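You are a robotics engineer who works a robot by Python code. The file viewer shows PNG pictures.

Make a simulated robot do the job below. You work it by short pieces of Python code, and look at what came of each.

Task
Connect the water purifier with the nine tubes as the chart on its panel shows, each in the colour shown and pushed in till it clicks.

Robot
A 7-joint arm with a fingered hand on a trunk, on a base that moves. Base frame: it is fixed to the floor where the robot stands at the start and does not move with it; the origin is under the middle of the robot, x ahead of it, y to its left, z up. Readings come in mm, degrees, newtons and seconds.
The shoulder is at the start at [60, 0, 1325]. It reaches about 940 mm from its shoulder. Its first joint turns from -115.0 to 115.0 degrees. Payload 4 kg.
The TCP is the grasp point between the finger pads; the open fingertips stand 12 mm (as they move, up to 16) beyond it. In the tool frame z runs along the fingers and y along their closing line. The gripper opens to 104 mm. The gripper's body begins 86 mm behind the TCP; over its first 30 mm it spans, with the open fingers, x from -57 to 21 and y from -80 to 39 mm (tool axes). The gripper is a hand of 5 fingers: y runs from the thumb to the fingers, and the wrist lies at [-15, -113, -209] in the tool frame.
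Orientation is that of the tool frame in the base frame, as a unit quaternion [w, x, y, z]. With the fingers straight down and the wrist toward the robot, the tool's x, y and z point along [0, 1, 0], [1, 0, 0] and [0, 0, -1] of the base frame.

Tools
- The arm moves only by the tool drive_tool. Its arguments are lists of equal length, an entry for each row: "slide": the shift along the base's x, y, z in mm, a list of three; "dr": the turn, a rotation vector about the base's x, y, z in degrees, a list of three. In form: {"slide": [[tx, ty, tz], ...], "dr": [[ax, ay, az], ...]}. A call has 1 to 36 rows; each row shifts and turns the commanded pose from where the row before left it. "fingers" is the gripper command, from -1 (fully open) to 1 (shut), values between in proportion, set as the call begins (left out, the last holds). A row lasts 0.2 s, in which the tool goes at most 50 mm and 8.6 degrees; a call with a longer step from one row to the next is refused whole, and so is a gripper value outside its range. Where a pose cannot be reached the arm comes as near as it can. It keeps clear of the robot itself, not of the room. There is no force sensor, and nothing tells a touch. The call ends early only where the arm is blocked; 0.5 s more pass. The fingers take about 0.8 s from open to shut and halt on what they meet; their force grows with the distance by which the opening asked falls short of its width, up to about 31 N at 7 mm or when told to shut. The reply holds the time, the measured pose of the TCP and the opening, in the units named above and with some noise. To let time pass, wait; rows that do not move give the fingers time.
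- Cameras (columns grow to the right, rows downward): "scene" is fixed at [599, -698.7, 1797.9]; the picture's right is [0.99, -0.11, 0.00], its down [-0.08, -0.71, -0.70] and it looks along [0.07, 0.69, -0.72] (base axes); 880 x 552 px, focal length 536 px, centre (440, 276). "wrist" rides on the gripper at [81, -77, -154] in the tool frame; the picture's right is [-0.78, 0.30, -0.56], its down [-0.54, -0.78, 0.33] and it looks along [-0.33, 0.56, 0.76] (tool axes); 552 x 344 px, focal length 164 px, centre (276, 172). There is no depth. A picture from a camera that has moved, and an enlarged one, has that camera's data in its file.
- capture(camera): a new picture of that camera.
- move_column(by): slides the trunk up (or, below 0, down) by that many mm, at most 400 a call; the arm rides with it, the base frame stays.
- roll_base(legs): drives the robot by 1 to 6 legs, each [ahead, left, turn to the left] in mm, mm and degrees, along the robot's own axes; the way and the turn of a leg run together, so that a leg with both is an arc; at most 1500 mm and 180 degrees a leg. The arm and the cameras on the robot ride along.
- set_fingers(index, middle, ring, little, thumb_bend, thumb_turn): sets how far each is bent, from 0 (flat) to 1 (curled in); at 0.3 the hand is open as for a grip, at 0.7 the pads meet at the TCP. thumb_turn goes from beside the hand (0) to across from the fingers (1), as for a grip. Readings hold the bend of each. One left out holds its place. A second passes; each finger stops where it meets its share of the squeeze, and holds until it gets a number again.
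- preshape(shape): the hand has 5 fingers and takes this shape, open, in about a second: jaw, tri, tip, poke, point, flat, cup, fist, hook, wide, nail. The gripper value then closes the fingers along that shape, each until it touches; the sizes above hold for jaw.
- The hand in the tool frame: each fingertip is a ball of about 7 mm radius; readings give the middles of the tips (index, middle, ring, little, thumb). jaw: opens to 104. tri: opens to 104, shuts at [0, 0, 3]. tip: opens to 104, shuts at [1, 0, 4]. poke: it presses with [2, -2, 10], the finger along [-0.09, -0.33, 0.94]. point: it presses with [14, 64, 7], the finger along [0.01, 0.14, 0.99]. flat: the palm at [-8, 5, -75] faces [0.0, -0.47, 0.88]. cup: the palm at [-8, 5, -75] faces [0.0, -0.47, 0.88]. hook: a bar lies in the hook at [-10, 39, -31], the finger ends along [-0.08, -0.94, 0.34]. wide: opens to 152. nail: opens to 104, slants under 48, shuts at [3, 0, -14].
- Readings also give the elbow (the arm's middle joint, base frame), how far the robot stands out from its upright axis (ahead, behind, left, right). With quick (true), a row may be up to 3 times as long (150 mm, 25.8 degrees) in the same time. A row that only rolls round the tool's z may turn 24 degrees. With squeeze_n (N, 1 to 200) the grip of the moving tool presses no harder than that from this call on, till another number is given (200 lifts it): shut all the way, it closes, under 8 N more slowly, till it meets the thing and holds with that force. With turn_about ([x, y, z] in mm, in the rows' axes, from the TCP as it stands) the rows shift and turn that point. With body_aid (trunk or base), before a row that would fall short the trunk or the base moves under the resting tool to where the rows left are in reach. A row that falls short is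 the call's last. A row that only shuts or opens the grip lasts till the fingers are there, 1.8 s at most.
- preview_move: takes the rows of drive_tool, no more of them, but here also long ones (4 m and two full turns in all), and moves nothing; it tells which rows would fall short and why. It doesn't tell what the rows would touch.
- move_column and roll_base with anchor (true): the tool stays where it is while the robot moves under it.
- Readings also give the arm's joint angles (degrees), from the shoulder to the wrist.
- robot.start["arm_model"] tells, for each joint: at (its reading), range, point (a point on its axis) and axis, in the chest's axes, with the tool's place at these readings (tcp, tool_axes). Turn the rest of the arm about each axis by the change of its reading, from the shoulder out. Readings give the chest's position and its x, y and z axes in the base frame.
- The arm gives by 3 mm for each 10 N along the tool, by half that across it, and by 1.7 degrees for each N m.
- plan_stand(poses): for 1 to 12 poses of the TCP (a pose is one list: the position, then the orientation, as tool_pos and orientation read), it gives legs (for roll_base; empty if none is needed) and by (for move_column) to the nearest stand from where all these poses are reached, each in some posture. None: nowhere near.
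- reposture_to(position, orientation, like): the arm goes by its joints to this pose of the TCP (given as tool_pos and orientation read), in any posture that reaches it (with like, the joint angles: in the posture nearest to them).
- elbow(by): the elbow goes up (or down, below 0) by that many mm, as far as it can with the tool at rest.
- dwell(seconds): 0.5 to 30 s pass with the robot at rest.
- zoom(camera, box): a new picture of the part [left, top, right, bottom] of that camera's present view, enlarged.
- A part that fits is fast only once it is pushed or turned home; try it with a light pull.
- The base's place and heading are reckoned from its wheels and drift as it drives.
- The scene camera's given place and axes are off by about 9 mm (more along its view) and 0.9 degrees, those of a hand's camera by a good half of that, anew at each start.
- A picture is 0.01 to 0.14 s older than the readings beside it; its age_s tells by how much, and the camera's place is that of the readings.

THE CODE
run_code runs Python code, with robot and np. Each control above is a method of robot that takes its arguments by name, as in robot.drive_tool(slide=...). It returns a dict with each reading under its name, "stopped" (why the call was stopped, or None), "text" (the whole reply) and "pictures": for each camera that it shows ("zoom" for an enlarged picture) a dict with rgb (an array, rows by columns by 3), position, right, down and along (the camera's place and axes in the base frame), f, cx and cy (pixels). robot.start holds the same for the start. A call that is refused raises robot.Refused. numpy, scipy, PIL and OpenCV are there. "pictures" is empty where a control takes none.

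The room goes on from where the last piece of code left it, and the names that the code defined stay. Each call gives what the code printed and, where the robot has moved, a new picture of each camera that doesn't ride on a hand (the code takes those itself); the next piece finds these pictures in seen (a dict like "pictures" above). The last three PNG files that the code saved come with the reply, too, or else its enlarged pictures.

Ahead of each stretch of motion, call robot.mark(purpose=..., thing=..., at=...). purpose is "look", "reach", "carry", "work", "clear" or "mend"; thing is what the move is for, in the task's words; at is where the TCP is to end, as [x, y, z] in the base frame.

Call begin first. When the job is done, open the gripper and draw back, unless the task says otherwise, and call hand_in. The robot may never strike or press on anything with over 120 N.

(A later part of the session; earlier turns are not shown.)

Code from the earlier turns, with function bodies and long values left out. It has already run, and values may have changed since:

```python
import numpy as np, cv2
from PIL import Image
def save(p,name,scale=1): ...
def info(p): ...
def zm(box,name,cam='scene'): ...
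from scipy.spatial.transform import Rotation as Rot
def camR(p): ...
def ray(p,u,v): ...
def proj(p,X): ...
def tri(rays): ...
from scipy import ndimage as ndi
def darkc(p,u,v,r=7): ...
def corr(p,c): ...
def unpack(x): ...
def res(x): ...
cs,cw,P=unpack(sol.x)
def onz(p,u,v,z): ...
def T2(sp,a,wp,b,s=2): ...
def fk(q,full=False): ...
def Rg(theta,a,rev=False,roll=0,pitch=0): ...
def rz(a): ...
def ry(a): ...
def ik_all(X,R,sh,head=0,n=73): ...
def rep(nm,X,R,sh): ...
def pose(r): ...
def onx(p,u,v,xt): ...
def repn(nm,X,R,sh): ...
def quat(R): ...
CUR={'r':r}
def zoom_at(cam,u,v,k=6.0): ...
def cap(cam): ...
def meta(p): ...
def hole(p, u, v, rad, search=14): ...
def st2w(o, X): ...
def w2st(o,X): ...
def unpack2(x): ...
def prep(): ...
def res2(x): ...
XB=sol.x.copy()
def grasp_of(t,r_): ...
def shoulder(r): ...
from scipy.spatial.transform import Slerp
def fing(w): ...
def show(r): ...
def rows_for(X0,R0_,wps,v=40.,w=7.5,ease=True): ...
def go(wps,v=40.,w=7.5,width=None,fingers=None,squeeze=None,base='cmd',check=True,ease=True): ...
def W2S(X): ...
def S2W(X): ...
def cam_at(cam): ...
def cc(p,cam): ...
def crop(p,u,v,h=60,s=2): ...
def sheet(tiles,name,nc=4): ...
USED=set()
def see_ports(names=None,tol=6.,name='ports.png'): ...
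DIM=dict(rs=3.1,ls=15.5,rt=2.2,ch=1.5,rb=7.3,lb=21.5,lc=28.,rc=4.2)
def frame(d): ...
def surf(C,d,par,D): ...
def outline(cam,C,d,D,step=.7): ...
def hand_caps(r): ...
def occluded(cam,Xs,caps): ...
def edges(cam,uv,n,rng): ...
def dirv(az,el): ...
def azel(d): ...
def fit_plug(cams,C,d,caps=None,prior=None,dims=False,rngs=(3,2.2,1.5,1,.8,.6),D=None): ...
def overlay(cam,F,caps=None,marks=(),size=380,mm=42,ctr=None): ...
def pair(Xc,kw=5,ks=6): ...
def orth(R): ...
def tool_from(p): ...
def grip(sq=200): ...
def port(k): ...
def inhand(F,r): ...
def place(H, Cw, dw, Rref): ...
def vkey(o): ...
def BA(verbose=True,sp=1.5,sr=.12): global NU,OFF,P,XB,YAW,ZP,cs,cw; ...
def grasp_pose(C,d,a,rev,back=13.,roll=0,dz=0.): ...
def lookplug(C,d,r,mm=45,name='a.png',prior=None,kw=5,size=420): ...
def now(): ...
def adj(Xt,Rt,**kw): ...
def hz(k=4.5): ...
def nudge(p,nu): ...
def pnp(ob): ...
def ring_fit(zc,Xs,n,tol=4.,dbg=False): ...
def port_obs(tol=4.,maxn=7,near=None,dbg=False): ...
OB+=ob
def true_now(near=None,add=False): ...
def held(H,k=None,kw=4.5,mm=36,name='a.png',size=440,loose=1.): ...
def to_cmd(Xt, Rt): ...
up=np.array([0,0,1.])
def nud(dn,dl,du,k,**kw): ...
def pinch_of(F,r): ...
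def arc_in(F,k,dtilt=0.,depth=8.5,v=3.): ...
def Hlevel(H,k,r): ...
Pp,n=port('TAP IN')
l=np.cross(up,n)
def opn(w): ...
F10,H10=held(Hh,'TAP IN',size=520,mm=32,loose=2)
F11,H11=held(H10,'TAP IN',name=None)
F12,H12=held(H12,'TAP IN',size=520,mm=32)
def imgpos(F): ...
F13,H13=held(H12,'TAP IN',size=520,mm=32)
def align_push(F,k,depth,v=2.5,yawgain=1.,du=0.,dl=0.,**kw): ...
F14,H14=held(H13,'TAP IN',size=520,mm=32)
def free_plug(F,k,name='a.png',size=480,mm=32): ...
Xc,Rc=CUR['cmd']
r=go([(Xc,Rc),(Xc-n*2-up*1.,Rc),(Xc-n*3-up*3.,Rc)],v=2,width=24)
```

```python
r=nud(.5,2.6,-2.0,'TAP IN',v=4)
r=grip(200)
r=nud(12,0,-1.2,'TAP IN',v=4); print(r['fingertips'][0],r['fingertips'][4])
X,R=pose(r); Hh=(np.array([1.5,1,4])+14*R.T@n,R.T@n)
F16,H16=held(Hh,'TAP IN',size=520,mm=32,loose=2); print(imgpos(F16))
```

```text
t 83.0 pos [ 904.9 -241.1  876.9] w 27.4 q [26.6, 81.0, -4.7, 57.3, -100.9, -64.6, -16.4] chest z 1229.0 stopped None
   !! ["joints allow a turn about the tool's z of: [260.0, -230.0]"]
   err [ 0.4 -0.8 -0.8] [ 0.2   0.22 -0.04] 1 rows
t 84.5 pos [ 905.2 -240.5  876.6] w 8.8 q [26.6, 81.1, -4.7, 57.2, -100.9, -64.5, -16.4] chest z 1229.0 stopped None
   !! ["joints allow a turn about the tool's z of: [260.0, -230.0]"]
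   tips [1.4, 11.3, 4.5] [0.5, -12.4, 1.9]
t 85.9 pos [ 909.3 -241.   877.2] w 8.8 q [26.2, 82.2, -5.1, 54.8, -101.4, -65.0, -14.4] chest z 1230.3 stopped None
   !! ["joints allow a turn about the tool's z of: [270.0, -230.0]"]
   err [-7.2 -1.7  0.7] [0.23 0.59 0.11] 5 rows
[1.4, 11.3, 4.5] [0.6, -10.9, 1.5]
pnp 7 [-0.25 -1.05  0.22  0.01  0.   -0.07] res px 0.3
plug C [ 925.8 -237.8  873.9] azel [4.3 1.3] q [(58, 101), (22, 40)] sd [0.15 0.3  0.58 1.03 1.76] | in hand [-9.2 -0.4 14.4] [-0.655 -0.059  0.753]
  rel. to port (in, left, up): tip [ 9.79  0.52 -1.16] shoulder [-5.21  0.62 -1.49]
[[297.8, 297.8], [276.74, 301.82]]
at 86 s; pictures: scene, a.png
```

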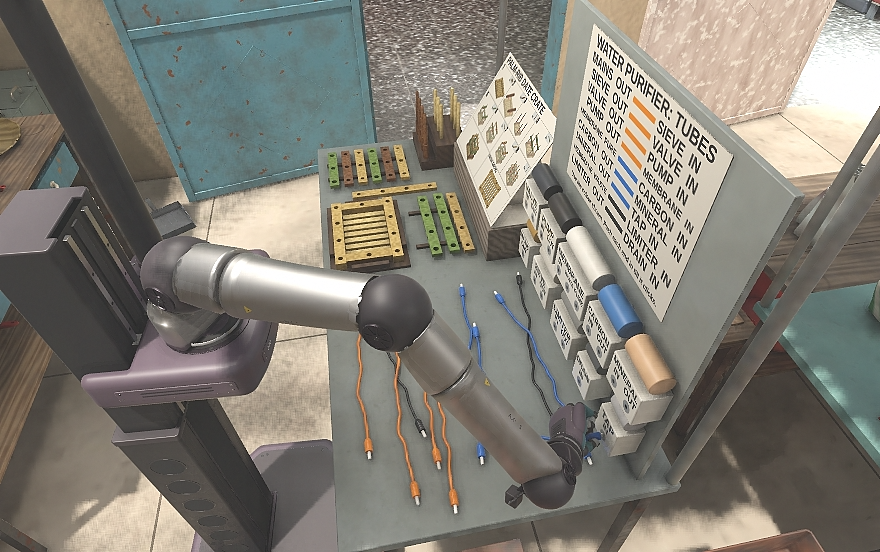

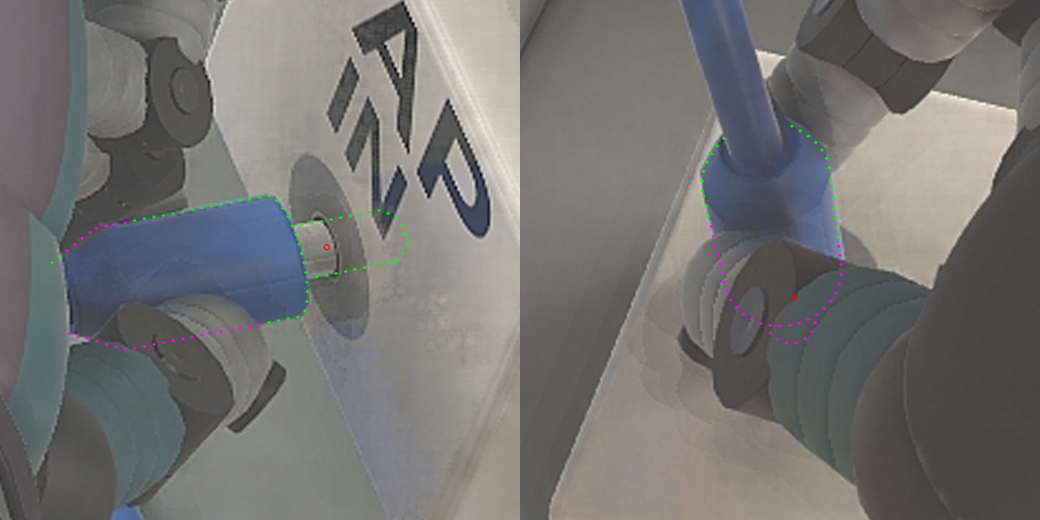

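```python
r=nud(-15.5,0,1.6,'TAP IN',v=5); print(r['fingertips'][0],r['fingertips'][4])
F17,H17=held(H16,'TAP IN',size=520,mm=32,loose=2); print(imgpos(F17))
```

```text
t 87.5 pos [ 903.8 -240.7  878.3] w 7.6 q [26.6, 80.8, -4.9, 57.9, -100.6, -64.8, -17.0] chest z 1229.8 stopped None
   !! ["joints allow a turn about the tool's z of: [270.0, -240.0]"]
   err [ 2.8 -0.1  0.2] [0.01 0.06 0.12] 5 rows
[1.4, 11.3, 4.5] [0.4, -11.1, 2.2]
pnp 7 [ 1.86  0.24 -0.09 -0.01 -0.01  0.  ] res px 0.2
plug C [ 923.  -238.1  875.1] azel [ 3.5 -0.6] q [(58, 104), (26, 39)] sd [0.15 0.27 0.51 0.81 1.47] | in hand [-9.9 -0.7 15.9] [-0.623 -0.073  0.779]
  rel. to port (in, left, up): tip [ 6.97  0.27 -0.45] shoulder [-8.03  0.58 -0.3 ]
[[295.38, 297.75], [274.3, 301.15]]
at 88 s; pictures: scene, a.png
```

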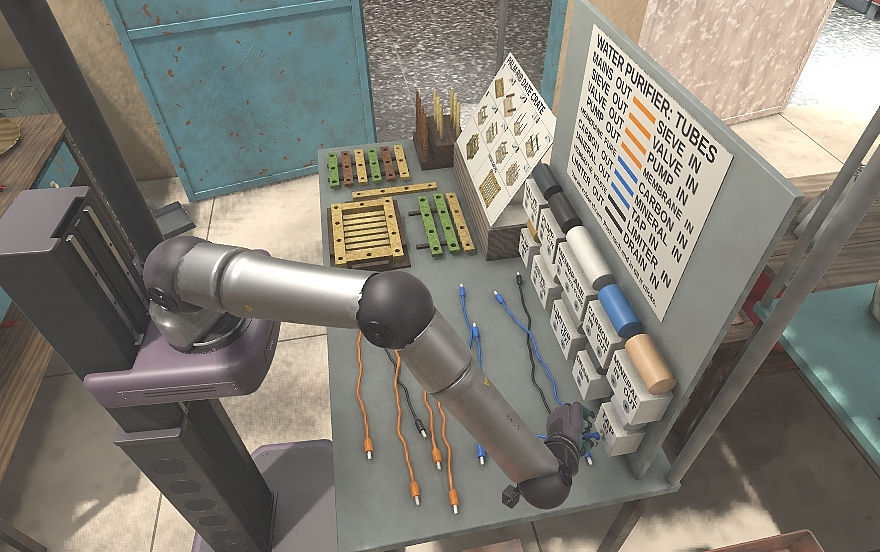

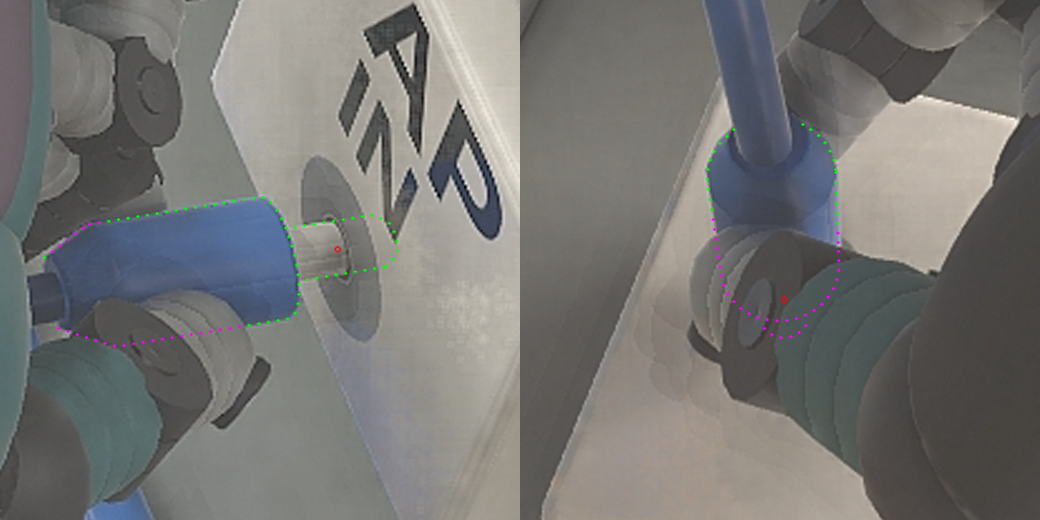

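```python
def depth_of(k,d0,r=None,name=None):
    Pp,n=port(k); C=Pp+(d0-15)*n; sc_=cam_at('scene'); cam=cc(zoom_at('scene',*proj(sc_,Pp-10*n)),'scene'); caps=hand_caps(r or now()); best=None; l=np.cross(up,n)
    for dd in (-3,0,3):
        C0=C+dd*n; F=fit_plug([cam],C0,n,caps,lambda C_,d_:np.r_[((C_-Pp)@l)/.4,((C_-Pp)@up)/.4,(d_-n)/.03,((C_-C0)@n)/5],rngs=(2.5,1.5,1,.6))
        if best is None or F['q'][0][0]>best['q'][0][0]: best=F
    best['cams']=[cam]; best['caps']=caps; return 15+(best['C']-Pp)@n,best
dep=7.; tiles=[]
for dn,du in ((7,-.3),(4,-.6),(4,-1.),(4,-1.),(3,-.8)):
    r=nud(dn,0,du,'TAP IN',v=4); dep,Fd=depth_of('TAP IN',dep+1); print('   depth',round(dep,2),Fd['q'],np.round(azel(Fd['d']),1)); tiles.append(overlay(Fd['cams'][0],Fd,Fd['caps'],size=300,mm=28,ctr=Pp-12*n))
    if dep>14: break
sheet(tiles,'a.png',3)
```

```text
t 88.6 pos [ 905.6 -241.3  876.1] w 7.6 q [26.4, 81.5, -5.1, 56.5, -100.9, -64.9, -15.9] chest z 1228.4 stopped None
   !! ["joints allow a turn about the tool's z of: [260.0, -230.0]"]
   err [-2.4 -1.3 -1.7] [0.1  0.32 0.17] 4 rows
   depth 7.88 [(57, 104)] [ 4.4 -0.3]
t 89.4 pos [ 907.6 -241.9  877.3] w 7.7 q [26.2, 81.8, -5.2, 55.7, -101.0, -65.0, -15.3] chest z 1228.5 stopped None
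   !! ["joints allow a turn about the tool's z of: [260.0, -230.0]"]
   err [-4.4 -2.2  0.1] [0.25 0.33 0.11] 2 rows
   depth 9.09 [(59, 104)] [ 4.4 -0.1]
t 90.1 pos [ 908.1 -240.4  876. ] w 8.1 q [26.1, 82.2, -5.3, 55.0, -101.1, -65.1, -14.8] chest z 1230.0 stopped None
   !! ["joints allow a turn about the tool's z of: [260.0, -230.0]"]
   err [-7.9 -1.  -0.2] [0.35 0.34 0.16] 2 rows
   depth 9.44 [(54, 101)] [5.  0.2]
t 90.8 pos [ 910.  -241.7  876. ] w 8.5 q [26.0, 82.5, -5.4, 54.3, -101.2, -65.2, -14.2] chest z 1228.4 stopped None
   !! ["joints allow a turn about the tool's z of: [260.0, -220.0]"]
   err [-10.   -2.7   0.8] [0.2  0.48 0.47] 2 rows
   depth 9.53 [(45, 89)] [5.  0.2]
t 91.3 pos [ 910.3 -243.1  877. ] w 9.1 q [25.9, 82.8, -5.5, 53.6, -101.3, -65.3, -13.8] chest z 1228.1 stopped None
   !! ["joints allow a turn about the tool's z of: [260.0, -220.0]"]
   err [-12.7  -4.3   2.6] [0.18 0.58 0.21] 1 rows
   depth 9.63 [(45, 90)] [5.2 0.4]
at 91 s; pictures: scene, a.png
```

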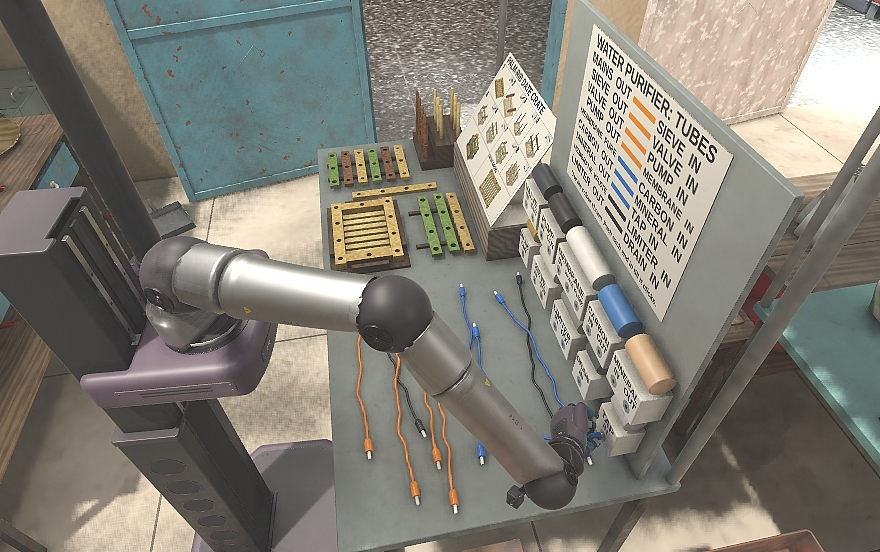

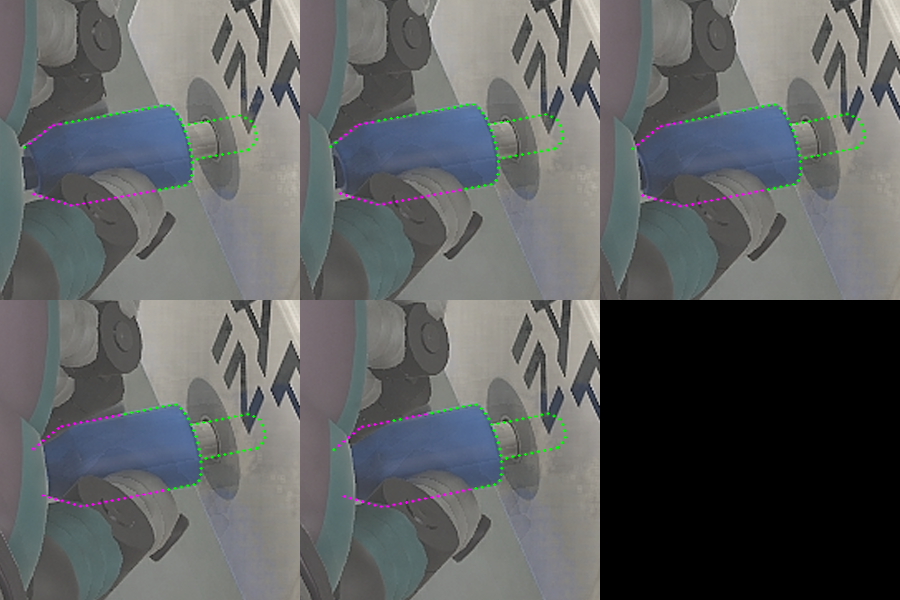

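```python
Xc,Rc=CUR['cmd']; c0=Xc-6*n+1.4*up-1.*l
pts=[c0]+[c0+rad*(np.cos(a)*l+np.sin(a)*up) for a,rad in zip(np.linspace(0,4*np.pi,17),np.r_[np.linspace(1,3,9),np.linspace(3,1,8)])]+[c0]
sl=np.diff(np.array([Xc]+pts),axis=0); r=robot.drive_tool(slide=sl.tolist(),dr=(sl*0).tolist()); CUR['m']=r; CUR['cmd']=(c0,Rc); show(r); print(np.array(r['tool_pos'])-c0)
dep,Fd=depth_of('TAP IN',11); print('depth',dep,Fd['q'])
X,R=pose(r); Hh=(np.array([1.5,1,4])+14*R.T@n,R.T@n)
F16,H16=held(Hh,'TAP IN',size=520,mm=45,loose=2,kw=3.5)
```

```text
t 95.1 pos [ 913.8 -241.7  875. ] w 9.1 q [25.9, 82.8, -5.6, 53.8, -100.8, -65.3, -14.3] chest z 1230.1 stopped None
   !! ["joints allow a turn about the tool's z of: [270.0, -230.0]"]
[-3.26298423 -1.42883703 -0.84507388]
depth 13.19895687807587 [(32, 85)]
pnp 7 [ 1.26  0.83  0.08  0.03 -0.01 -0.03] res px 0.4
plug C [ 930.1 -237.1  873. ] azel [5.4 0.9] q [(31, 90), (20, 39)] sd [0.2  0.45 0.92 1.4  2.62] | in hand [-8.6  1.2 14.1] [-0.647 -0.038  0.762]
  rel. to port (in, left, up): tip [14.16  1.14 -2.17] shoulder [-0.83  0.94 -2.41]
at 95 s; pictures: scene, a.png
```

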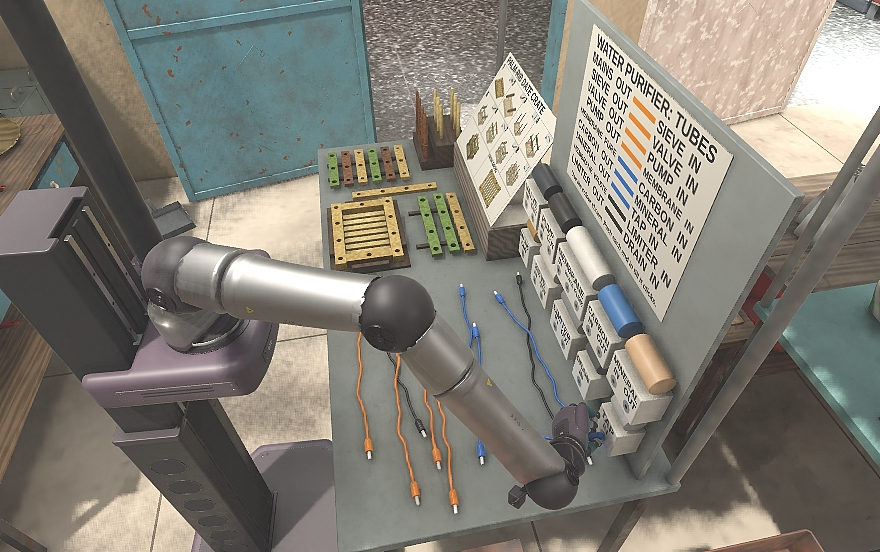

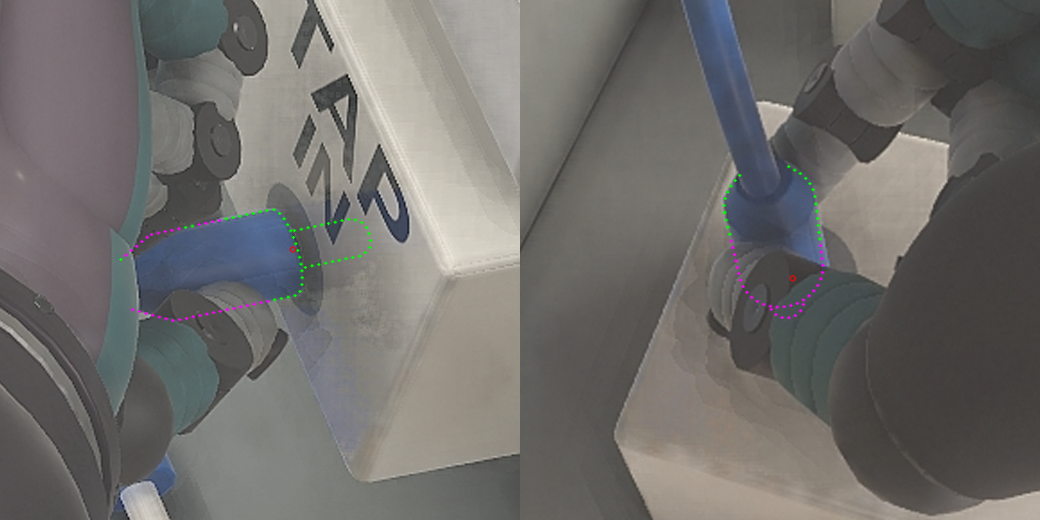

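```python
def wiggle(k,dn,rad=2.,turns=1.,per=6,du=0.,dl=0.,lead=0.,**kw):
    Pp,n=port(k); l=np.cross(up,n); Xc,Rc=CUR['cmd']; N=int(turns*per); pts=[]
    for i in range(1,N+1):
        s_=i/(N+1); a=2*np.pi*i/per; pts.append(Xc+(lead+(1-lead)*s_)*(dn*n+du*up+dl*l)+rad*(np.cos(a)*l+np.sin(a)*up))
    c0=Xc+dn*n+du*up+dl*l; pts.append(c0); sl=np.diff(np.array([Xc]+pts),axis=0)
    r=robot.drive_tool(slide=sl.tolist(),dr=(sl*0).tolist(),**kw); CUR['m']=r; CUR['cmd']=(c0,Rc); e=np.array(r['tool_pos'])-c0; print('t',r['clock'],'w',r['width'],'lag n,l,u',np.round([e@n,e@l,e@up],1),r['stopped']); return r
r=wiggle('TAP IN',5,2.2,1.5,du=-.6,lead=.5)
dep,Fd=depth_of('TAP IN',14.5); print('depth',dep,Fd['q'])
Image.fromarray(overlay(Fd['cams'][0],Fd,Fd['caps'],size=520,mm=22,ctr=Pp-6*n,marks=[Pp])).save('a.png')
```

```text
t 97.3 w 9.2 lag n,l,u [-5.7 -1.2  2.4] None
depth 16.895960254256845 [(28, 86)]
at 97 s; pictures: scene, a.png
```

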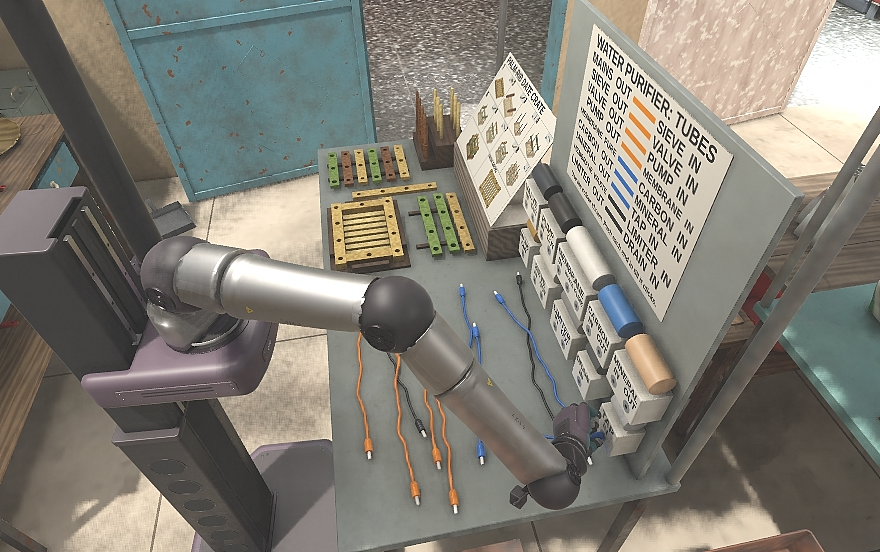

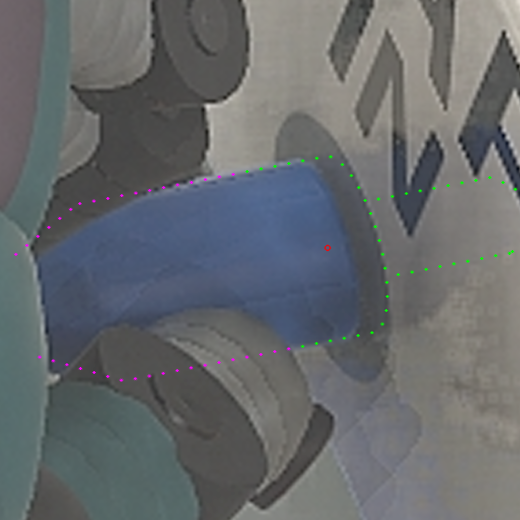

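```python
def plugness(cam,col):
    key='pn'+col
    if key not in cam:
        a=ndi.gaussian_filter(np.asarray(cam['rgb']).astype(float),(.7,.7,0)); R_,G_,B_=a[...,0],a[...,1],a[...,2]; S_=a.sum(2)+10
        cam[key]={'B':lambda:np.clip((B_-R_)/S_/.2,0,1),'O':lambda:np.clip(((R_-B_)/S_-.06)/.25,0,1),'K':lambda:-np.log(S_)}[col]()
    return cam[key]
def depth_cam(cam,k,col,caps,lo=-2,hi=16.5):
    Pp,n=port(k); a,b=frame(n); ph=np.linspace(0,2*np.pi,60,endpoint=False); circ=np.cos(ph)[:,None]*a+np.sin(ph)[:,None]*b
    v=np.array(cam['position'])-Pp; v/=np.linalg.norm(v); vr=v-(v@n)*n; sn=np.linalg.norm(vr); vr/=sn; sel=(circ@vr>.35)&((abs(circ@np.cross(n,vr))*7.27>2.) if col=='K' else True); pn=plugness(cam,col); ds=np.arange(lo,hi,.1); out=[]
    base=Pp+DIM['rb']*circ[sel]; vis=~occluded(cam,base-2*n,caps) if caps else np.ones(len(base),bool)
    if vis.sum()<3: return np.nan,0
    for d_ in ds:
        i_=proj(cam,base[vis]+(d_-15-.7/sn)*n)-.5; o_=proj(cam,base[vis]+(d_-15+.7/sn)*n)-.5
        out.append(np.mean(ndi.map_coordinates(pn,i_[:,::-1].T,order=1)-ndi.map_coordinates(pn,o_[:,::-1].T,order=1)))
    out=np.array(out); w_=np.clip(out-.7*out.max(),0,None)*(abs(ds-ds[out.argmax()])<1.5); return float((w_*ds).sum()/w_.sum()),float(out.max())
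def seat(k,col,name='a.png',both=True,size=360,lo=-2):
    Pp,n=port(k); r,nu=true_now(near=Pp) if both else (now(),np.zeros(6)); caps=hand_caps(r); cams=pair(Pp-8*n,kw=5); cams[1]=nudge(cams[1],nu); res=[depth_cam(c,k,col,caps,lo) for c in cams]
    print(k,'depth scene %.2f (%.2f) wrist %.2f (%.2f)'%(res[0]+res[1]))
    if name: Image.fromarray(np.hstack([overlay(c,dict(C=Pp+((15 if np.isnan(x[0]) else x[0])-15)*n,d=n,D=dict(DIM,ls=1.5,ch=.1)),caps,size=size,mm=26,ctr=Pp-8*n) for c,x in zip(cams,res)])).save(name)
    return res
seat('TAP IN','B',both=False,name='b.png')
r=nud(-8,0,1.5,'TAP IN',v=5)
r=wiggle('TAP IN',-5,1.8,1,du=.8,lead=.8)
seat('TAP IN','B',both=False)
```

```text
TAP IN depth scene 14.40 (0.70) wrist nan (0.00)
t 98.4 pos [ 913.7 -243.8  877.2] w 9.1 q [26.5, 82.5, -4.5, 54.1, -101.7, -64.7, -14.5] chest z 1232.1 stopped None
   !! ["joints allow a turn about the tool's z of: [270.0, -230.0]"]
   err [-0.4 -3.3  0.5] [0.21 0.23 0.21] 4 rows
t 100.0 w 8.5 lag n,l,u [ 2.9 -1.6  0.1] None
TAP IN depth scene 14.46 (0.65) wrist nan (0.00)
at 100 s; pictures: scene, b.png, a.png
```

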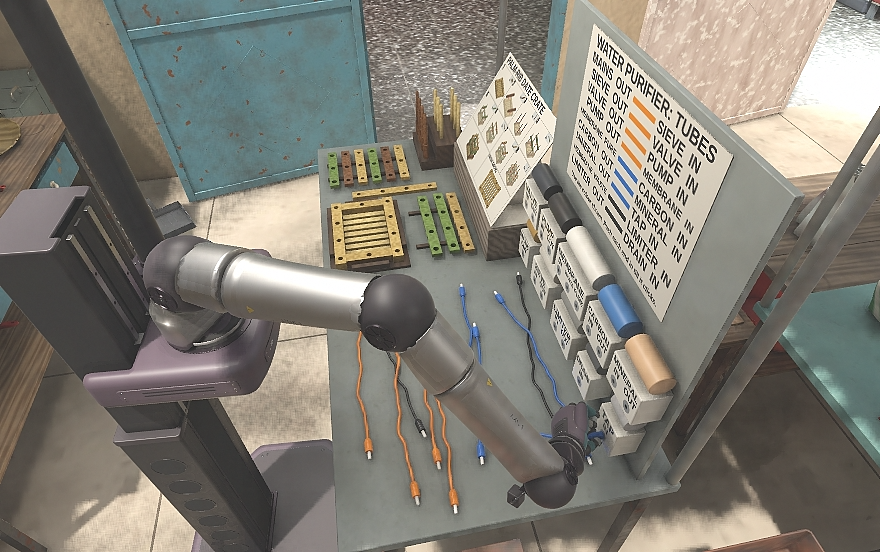

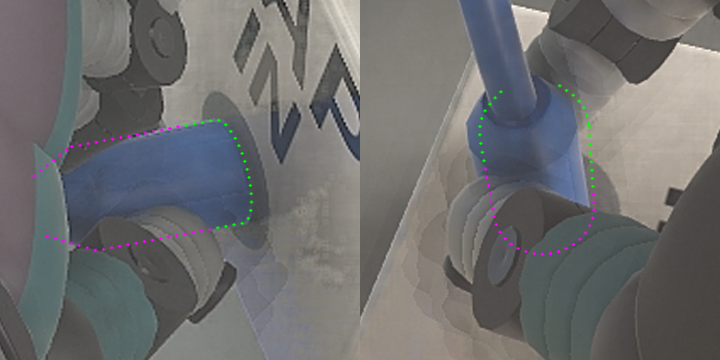

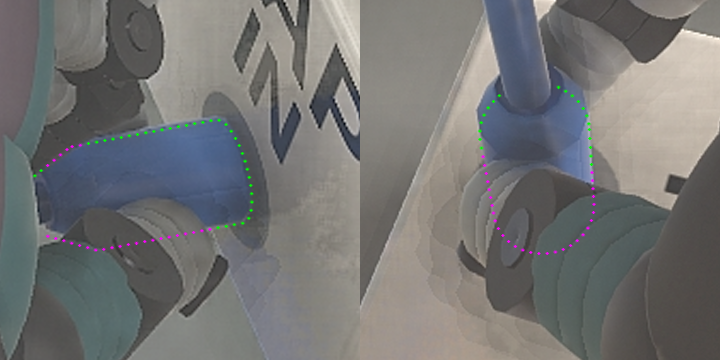

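```python
USED.add('TAP IN')
def table_plug(tip,rear,name='a.png',p=None,size=420,mm=60):
    sc_=cam_at('scene') if p is None else p; t=onz(sc_,*tip,ZP); r_=onz(sc_,*rear,ZP); d=(t-r_)/np.linalg.norm(t-r_); C=(t+r_)/2+7.5*d
    cam=cc(zoom_at('scene',*proj(cam_at('scene'),C-6*d)),'scene')
    F=fit_plug([cam],C,d,None,lambda C_,d_:np.r_[(C_[2]-ZP)/.2,d_[2]/.01],rngs=(5,4,3,2.2,1.5,1,.6)); F['cams']=[cam]
    print('plug',F['C'].round(1),np.round(azel(F['d']),1),F['q'])
    if name: Image.fromarray(overlay(cam,F,size=size,mm=mm)).save(name)
    return F
Ff=table_plug((476,319),(475,334))
Xg,Rgr=grasp_pose(Ff['C'],Ff['d'],33,False,back=15,roll=-3); print(Xg)
X,R=CUR['cmd']; print(np.degrees(Rot.from_matrix(Rgr@R.T).magnitude()))
for a_ in (33,):
    for ro in (-3,0,3):
        R_=Rg(90,a_,False,ro); print(ro,[(R_@v)[2].round(1) for v in ([0.3,19,4.6],[0.4,-19,2.1],[1.2,12,4.3],[0,-12,2.2])])
```

```text
plug [749.2 107.6 808.3] [77.6  0. ] [(14, 127)]
[745.33877873  90.73566977 810.74282727]
127.64607101704328
-3 [np.float64(-2.7), np.float64(-2.5), np.float64(-2.3), np.float64(-2.5)]
0 [np.float64(-3.7), np.float64(-1.5), np.float64(-3.0), np.float64(-1.8)]
3 [np.float64(-4.7), np.float64(-0.5), np.float64(-3.6), np.float64(-1.2)]
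at 100 s; pictures: a.png
```

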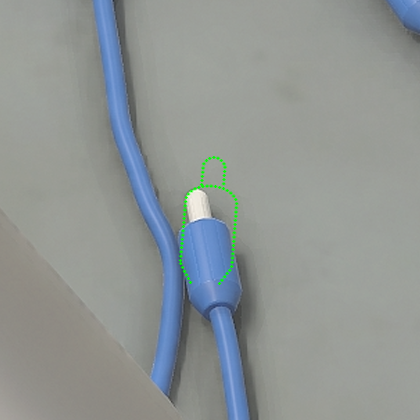

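```python
def whiteness(cam):
    if 'wh' not in cam:
        a=ndi.gaussian_filter(np.asarray(cam['rgb']).astype(float),(.7,.7,0)); m=a.min(2); cam['wh']=np.clip((m-np.median(m)-25)/40,0,1)
    return cam['wh']
def coarse(cam,X0,col,rad=25,ths=np.arange(0,360,6),z=None):
    z=ZP if z is None else z; pn=plugness(cam,col)
    if col=='K': pn=np.clip((pn-np.median(pn))/.45,0,1)
    wh=whiteness(cam); gx,gy=[a.ravel() for a in np.meshgrid(np.arange(-rad,rad+1,1.5),np.arange(-rad,rad+1,1.5))]; G=np.c_[X0[0]+gx,X0[1]+gy,np.full(len(gx),z)]; best=(-9,)
    def sm(M,pts): uv=proj(cam,G[:,None,:]+pts[None])-.5; return ndi.map_coordinates(M,[uv[...,1],uv[...,0]],order=1,mode='nearest').mean(1)
    for th in ths:
        d=dirv(th,0); l_=np.cross(up,d); body=np.array([s*d+t*l_ for s in (-3,-9,-15,-20) for t in (-5.5,0,5.5)]); stem=np.array([s*d for s in (7,10,13)]); fl=np.array([s*d+t*l_ for s in (-3,-11,-19) for t in (-12,12)]+[10*d+6*l_,10*d-6*l_,-33*d+7*l_,-33*d-7*l_]); ar=np.array([21*d,10*d+7*l_,10*d-7*l_])
        sc=sm(pn,body)*1.5+sm(wh,stem)-.7*sm(pn,fl)-.5*sm(wh,ar)+.3*sm(pn,np.array([-27*d,-33*d])); i=sc.argmax()
        if sc[i]>best[0]: best=(sc[i],G[i],d)
    return best
def table_plug(uv,col,name='a.png',size=420,mm=60,rad=25,X0=None):
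    sc_=cam_at('scene'); X0=onz(sc_,*uv,ZP) if X0 is None else X0; cam=cc(zoom_at('scene',*proj(sc_,X0)),'scene'); s_,C,d=coarse(cam,X0,col,rad)
    F=fit_plug([cam],C,d,None,lambda C_,d_:np.r_[(C_[2]-ZP)/.2,d_[2]/.01],rngs=(2.2,1.5,1,.6)); F['cams']=[cam]
    print('plug',F['C'].round(1),np.round(azel(F['d']),1),F['q'],round(s_,2))
    if name: Image.fromarray(overlay(cam,F,size=size,mm=mm)).save(name)
    return F
Ff=table_plug((476,325),'B')
```

```text
plug [744.1  95.9 808.3] [85.9  0. ] [(37, 126)] 2.7
at 100 s; pictures: a.png
```

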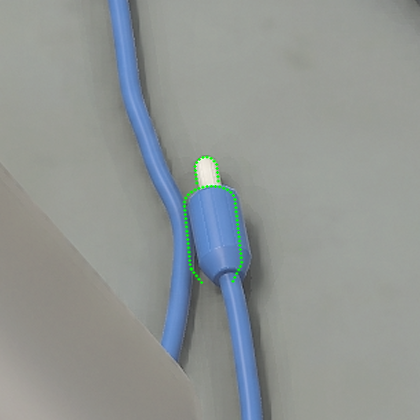

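```python
d0=dirv(92,0); C0=Ff['C']+[1,0,0]
Xg,Rgr=grasp_pose(C0,d0,33,False,back=15,roll=-3)
Xc,Rc=CUR['cmd']
robot.mark(purpose='clear',thing='blue tube end in TAP IN',at=(Xc-30*n+45*up).round().tolist())
r=go([(Xc+3*n,Rc)],width=27)
robot.mark(purpose='reach',thing='other end of the blue tube',at=Xg.round().tolist())
Xc,Rc=CUR['cmd']; Rm=Slerp([0,1],Rot.from_matrix([Rc,Rgr]))(.5).as_matrix()
r=go([(Xc-14*n+26*up,Rc),(np.array([810,-100,935.]),Rm),(Xg+[5,-8,55],Rgr),(Xg+[5,0,24],Rgr)],v=42,w=8)
def look_table(C,d,col,mm=45,name='a.png',size=420,pn=True):
    r,nu=true_now(near=C) if pn else (now(),np.zeros(6)); CUR['t']=r; cams=pair(C-5*d,kw=4); cams[1]=nudge(cams[1],nu); caps=hand_caps(r)
    s_,C1,d1=coarse(cams[1],C,col,rad=9,ths=azel(d)[0]+np.arange(-20,21,4))
    F=fit_plug(cams,C1,d1,caps,lambda C_,d_:np.r_[(C_[2]-ZP)/1.5,d_[2]/.05],rngs=(2.2,1.5,1,.8,.6)); X,R=pose(r); tips=X+np.array(r['fingertips'])[[0,4]]@R.T
    print('plug',F['C'].round(1),np.round(azel(F['d']),1),F['q'],F['sd'].round(2),'tips',tips.round(1).tolist())
    if name: Image.fromarray(np.hstack([overlay(c,F,caps,marks=tips,size=size,mm=mm) for c in cams])).save(name)
    F['cams']=cams; return F
F2=look_table(C0,d0,'B'); wf=cap('wrist'); save(wf,'w.png',1.6)
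```

```text
t 100.9 pos [ 912.1 -241.1  877.2] w 30.2 q [26.5, 82.3, -4.6, 54.8, -101.5, -64.8, -15.1] chest z 1230.7 stopped None
   !! ["joints allow a turn about the tool's z of: [270.0, -230.0]"]
   err [ 0.  -0.4 -0.3] [0.22 0.07 0.22] 1 rows
t 105.9 pos [751.1  76.1 835.4] w 26.4 q [9.5, 73.0, 16.4, 102.8, -32.1, -37.6, 30.9] chest z 1229.2 stopped None
   !! ["joints allow a turn about the tool's z of: [210.0, -320.0]"]
   err [ 0.5 -2.5  0.7] [ 0.25 -0.28  0.25] 18 rows
pnp 6 [-0.22  0.65  0.81  0.02 -0.12 -0.1 ] res px 1.0
plug [745.   96.6 808. ] [89.6 -0.1] [(0, 0), (71, 104)] [0.6  0.39 1.4  0.74 1.38] tips [[771.4, 83.1, 832.7], [729.6, 80.5, 830.5]]
at 106 s; pictures: scene, a.png, w.png
```

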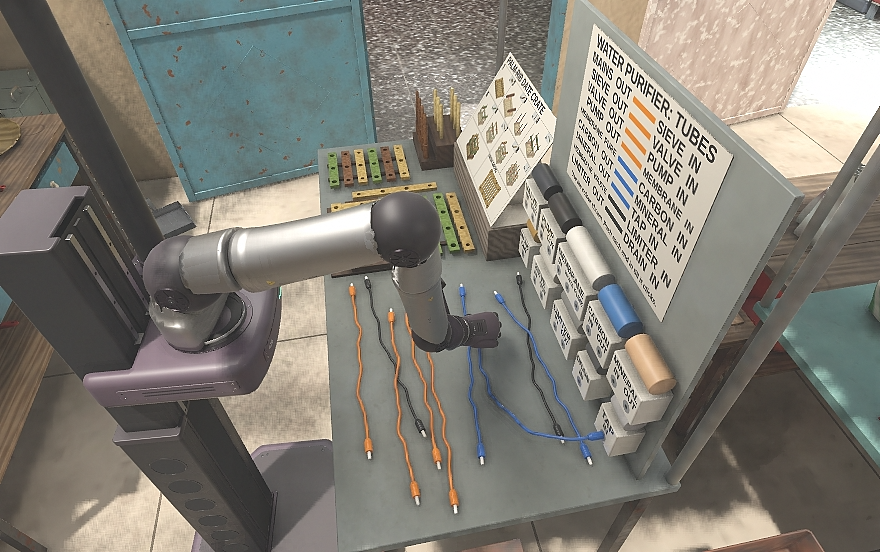

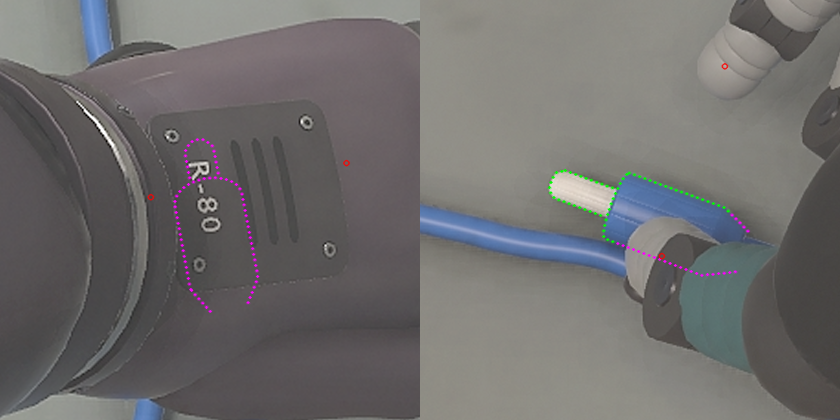

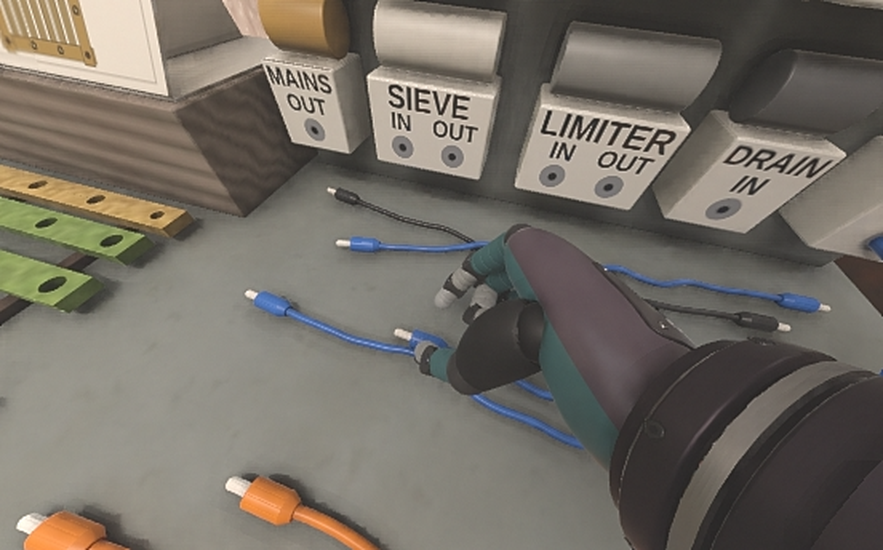

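```python
OB+=port_obs(maxn=9); s=BA(False); ZT=ZP-7.27; print(cw.round(2),XB[12:17].round(2))
r,nu=true_now()
Xg,Rgr=grasp_pose(F2['C'],F2['d'],33,False,back=15,roll=-3)
wps=[to_cmd(Xg+o,Rgr) for o in (np.array([6,0,7.]),np.array([16,0,5.5]),np.array([19,0,-.7]))]
r=go(wps,v=8)
F3=look_table(F2['C']+[12,0,0],dirv(86,0),'B',mm=40,size=480)
```

```text
[ 2.83 -1.38 -0.79 -0.23 -0.07 -0.16] [ 912.      4.57 1015.23  875.11  808.08]
pnp 6 [ 0.2   0.69  0.61  0.02 -0.07 -0.04] res px 0.6
t 107.8 pos [762.7  76.  815.9] w 27.8 q [8.6, 76.2, 16.4, 98.4, -30.1, -36.1, 31.5] chest z 1228.3 stopped None
   !! ["joints allow a turn about the tool's z of: [200.0, -320.0]"]
   err [-1.2 -3.   5.3] [0.43 0.33 0.45] 6 rows
pnp 6 [-0.23 -0.19  0.33  0.01 -0.05  0.02] res px 0.3
plug [752.6  95.8 807.7] [87.5  0.1] [(0, 0), (86, 113)] [0.51 0.34 1.19 0.72 1.34] tips [[784.9, 79.7, 812.2], [737.9, 82.7, 812.5]]
at 108 s; pictures: scene, a.png
```

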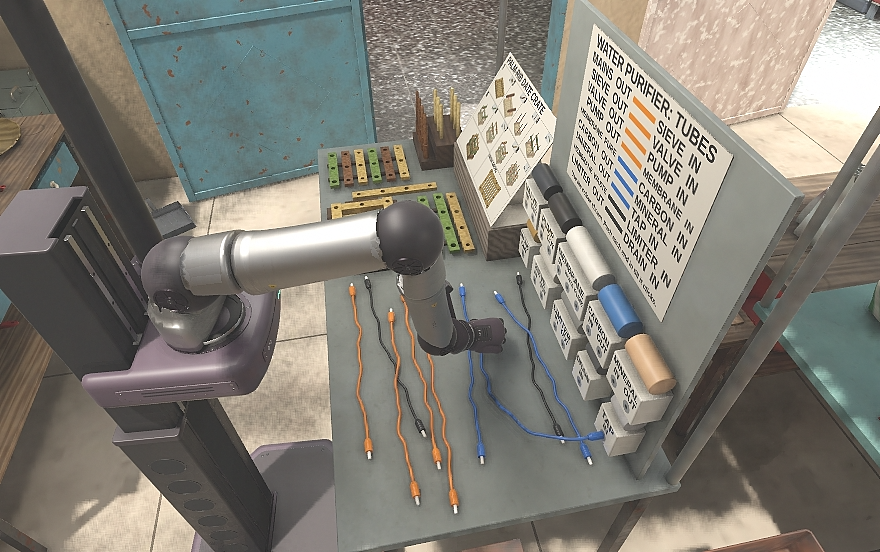

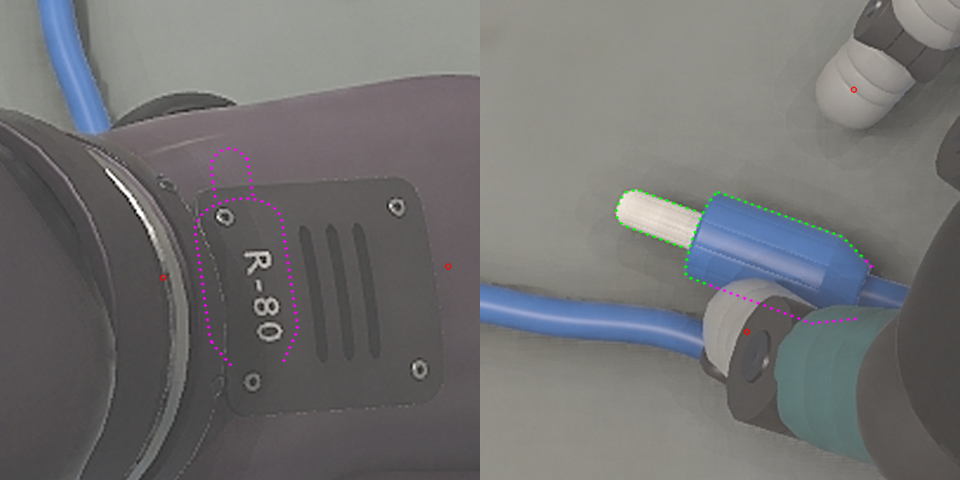

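```python
Xc,Rc=CUR['cmd']; robot.mark(purpose='mend',thing='other end of the blue tube',at=(Xc+[9,0,0]).round().tolist())
r=go([(Xc+[0,0,7.5],Rc),(Xc+[9,0,7],Rc),(Xc+[10,0,0.3],Rc)],v=6)
F3=look_table(F3['C']+[12,0,0],dirv(86,0),'B',mm=40,size=480)
```

```text
t 109.7 pos [776.1  74.4 816.6] w 25.4 q [8.9, 76.5, 16.7, 96.6, -30.7, -34.9, 32.0] chest z 1229.9 stopped None
   !! ["joints allow a turn about the tool's z of: [200.0, -320.0]"]
   err [ 2.2 -4.6  5.7] [ 0.26 -0.26  0.18] 6 rows
pnp 1 [-1.09  0.97 -1.62 -0.02 -0.01 -0.01] res px 0.1
plug [772.2  89.5 808. ] [79.  0.] [(0, 0), (74, 106)] [0.6  0.31 1.23 0.71 1.24] tips [[796.2, 77.9, 813.1], [755.8, 77.6, 812.6]]
at 110 s; pictures: scene, a.png
```

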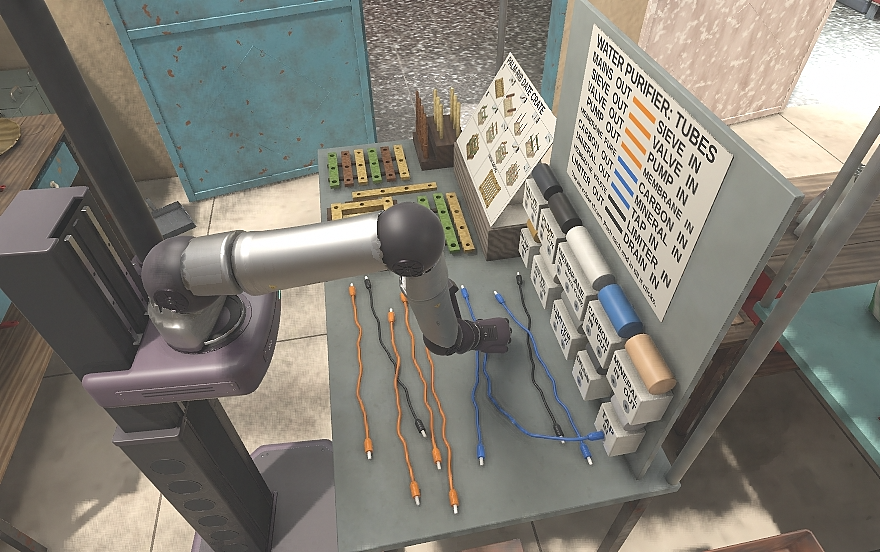

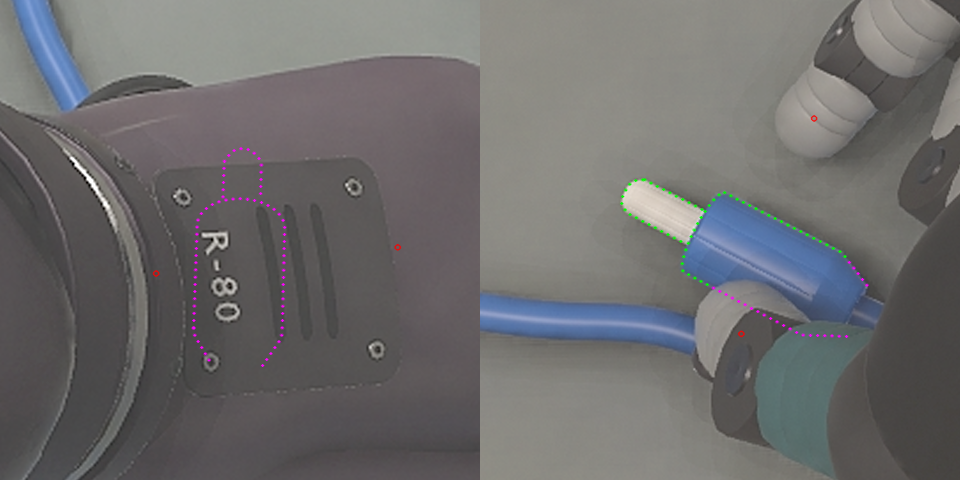

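```python
Xc,Rc=CUR['cmd']
r=go([(Xc+[0,-2,9],Rc)],v=10)
Xc,Rc=CUR['cmd']; r=go([(Xc+[14,-2,0],Rc)],v=6)
F3=look_table(F3['C']+[9,-3,0],dirv(76,0),'B',mm=40,size=480,pn=False)
```

```text
t 110.6 pos [774.5  76.7 818.6] w 26.1 q [8.8, 75.9, 16.7, 97.5, -30.2, -35.3, 31.6] chest z 1228.5 stopped None
   !! ["joints allow a turn about the tool's z of: [200.0, -320.0]"]
   err [ 0.6 -0.3 -1.3] [ 0.26 -0.26  0.18] 1 rows
t 112.1 pos [787.6  72.2 819.3] w 27.5 q [9.4, 76.3, 17.3, 95.1, -31.8, -33.2, 32.8] chest z 1228.6 stopped None
   !! ["joints allow a turn about the tool's z of: [200.0, -330.0]"]
   err [-0.3 -2.8 -0.6] [ 0.33 -0.34  0.16] 4 rows
plug [783.3  86.3 808.1] [75.4 -0.3] [(0, 0), (65, 96)] [0.64 0.33 1.38 0.71 1.24] tips [[811.1, 76.4, 816.6], [767.1, 76.3, 815.5]]
at 112 s; pictures: scene, a.png
```

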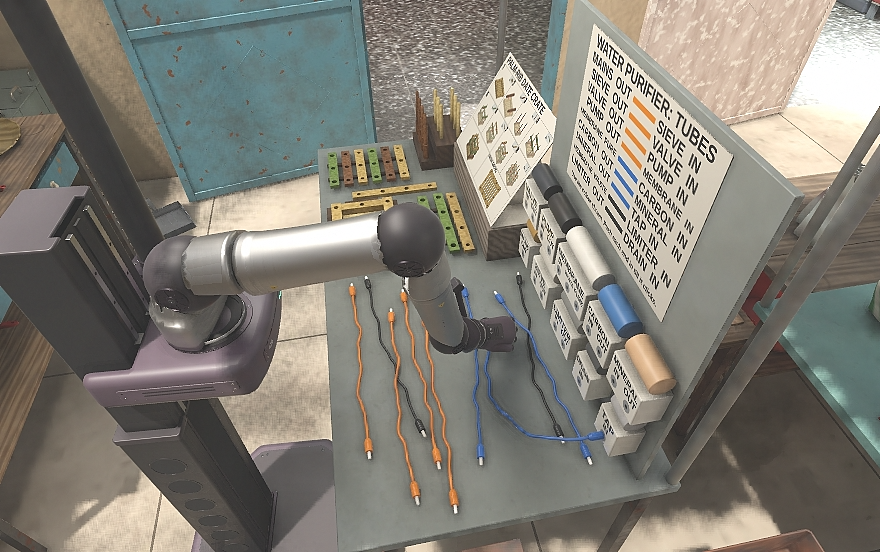

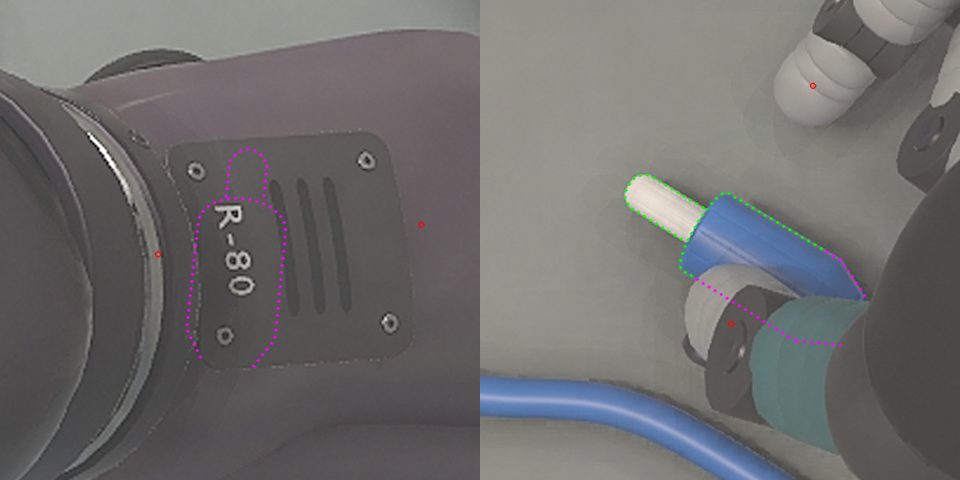

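```python
Xg,Rgr=grasp_pose(F3['C'],dirv(78,0),33,False,back=15,roll=-3,dz=-1.0)
robot.mark(purpose='reach',thing='other end of the blue tube',at=Xg.round().tolist())
Xc,Rc=to_cmd(Xg+[4,-1,0],Rgr); r=go([(Xc,Rc)],v=5,w=5)
r=grip(20)
F4=look_table(F3['C']+[3,0,0],dirv(76,0),'B',mm=32,size=480,pn=False); H=inhand(F4,CUR['t']); print(H, pinch_of(F4,CUR['t']))
```

```text
t 113.7 pos [783.   67.4 812.5] w 24.0 q [3.7, 76.0, 14.2, 98.8, -12.3, -40.5, 29.1] chest z 1229.3 stopped None
   !! ["joints allow a turn about the tool's z of: [50.0, -330.0]"]
   err [ 1.1 -1.3  2.3] [ 0.18 -0.08  0.13] 5 rows
t 115.5 pos [782.6  68.5 811.8] w 6.3 q [3.6, 76.1, 14.1, 98.8, -12.1, -40.7, 29.0] chest z 1229.3 stopped None
   !! ["joints allow a turn about the tool's z of: [50.0, -330.0]"]
   tips [1.0, 10.1, 4.1] [3.4, -12.2, 3.3]
plug [786.1  85.7 808.2] [74.1  0. ] [(0, 0), (74, 110)] [0.7  0.23 1.28 0.82 1.28] tips [[793.3, 70.4, 809.7], [771.8, 76.6, 810.7]]
(array([11.77838987, -0.24229953, 12.25488555]), array([0.83657664, 0.06423511, 0.54407111])) [782.19131078  71.97700618 808.21658095]
at 115 s; pictures: scene, a.png
```

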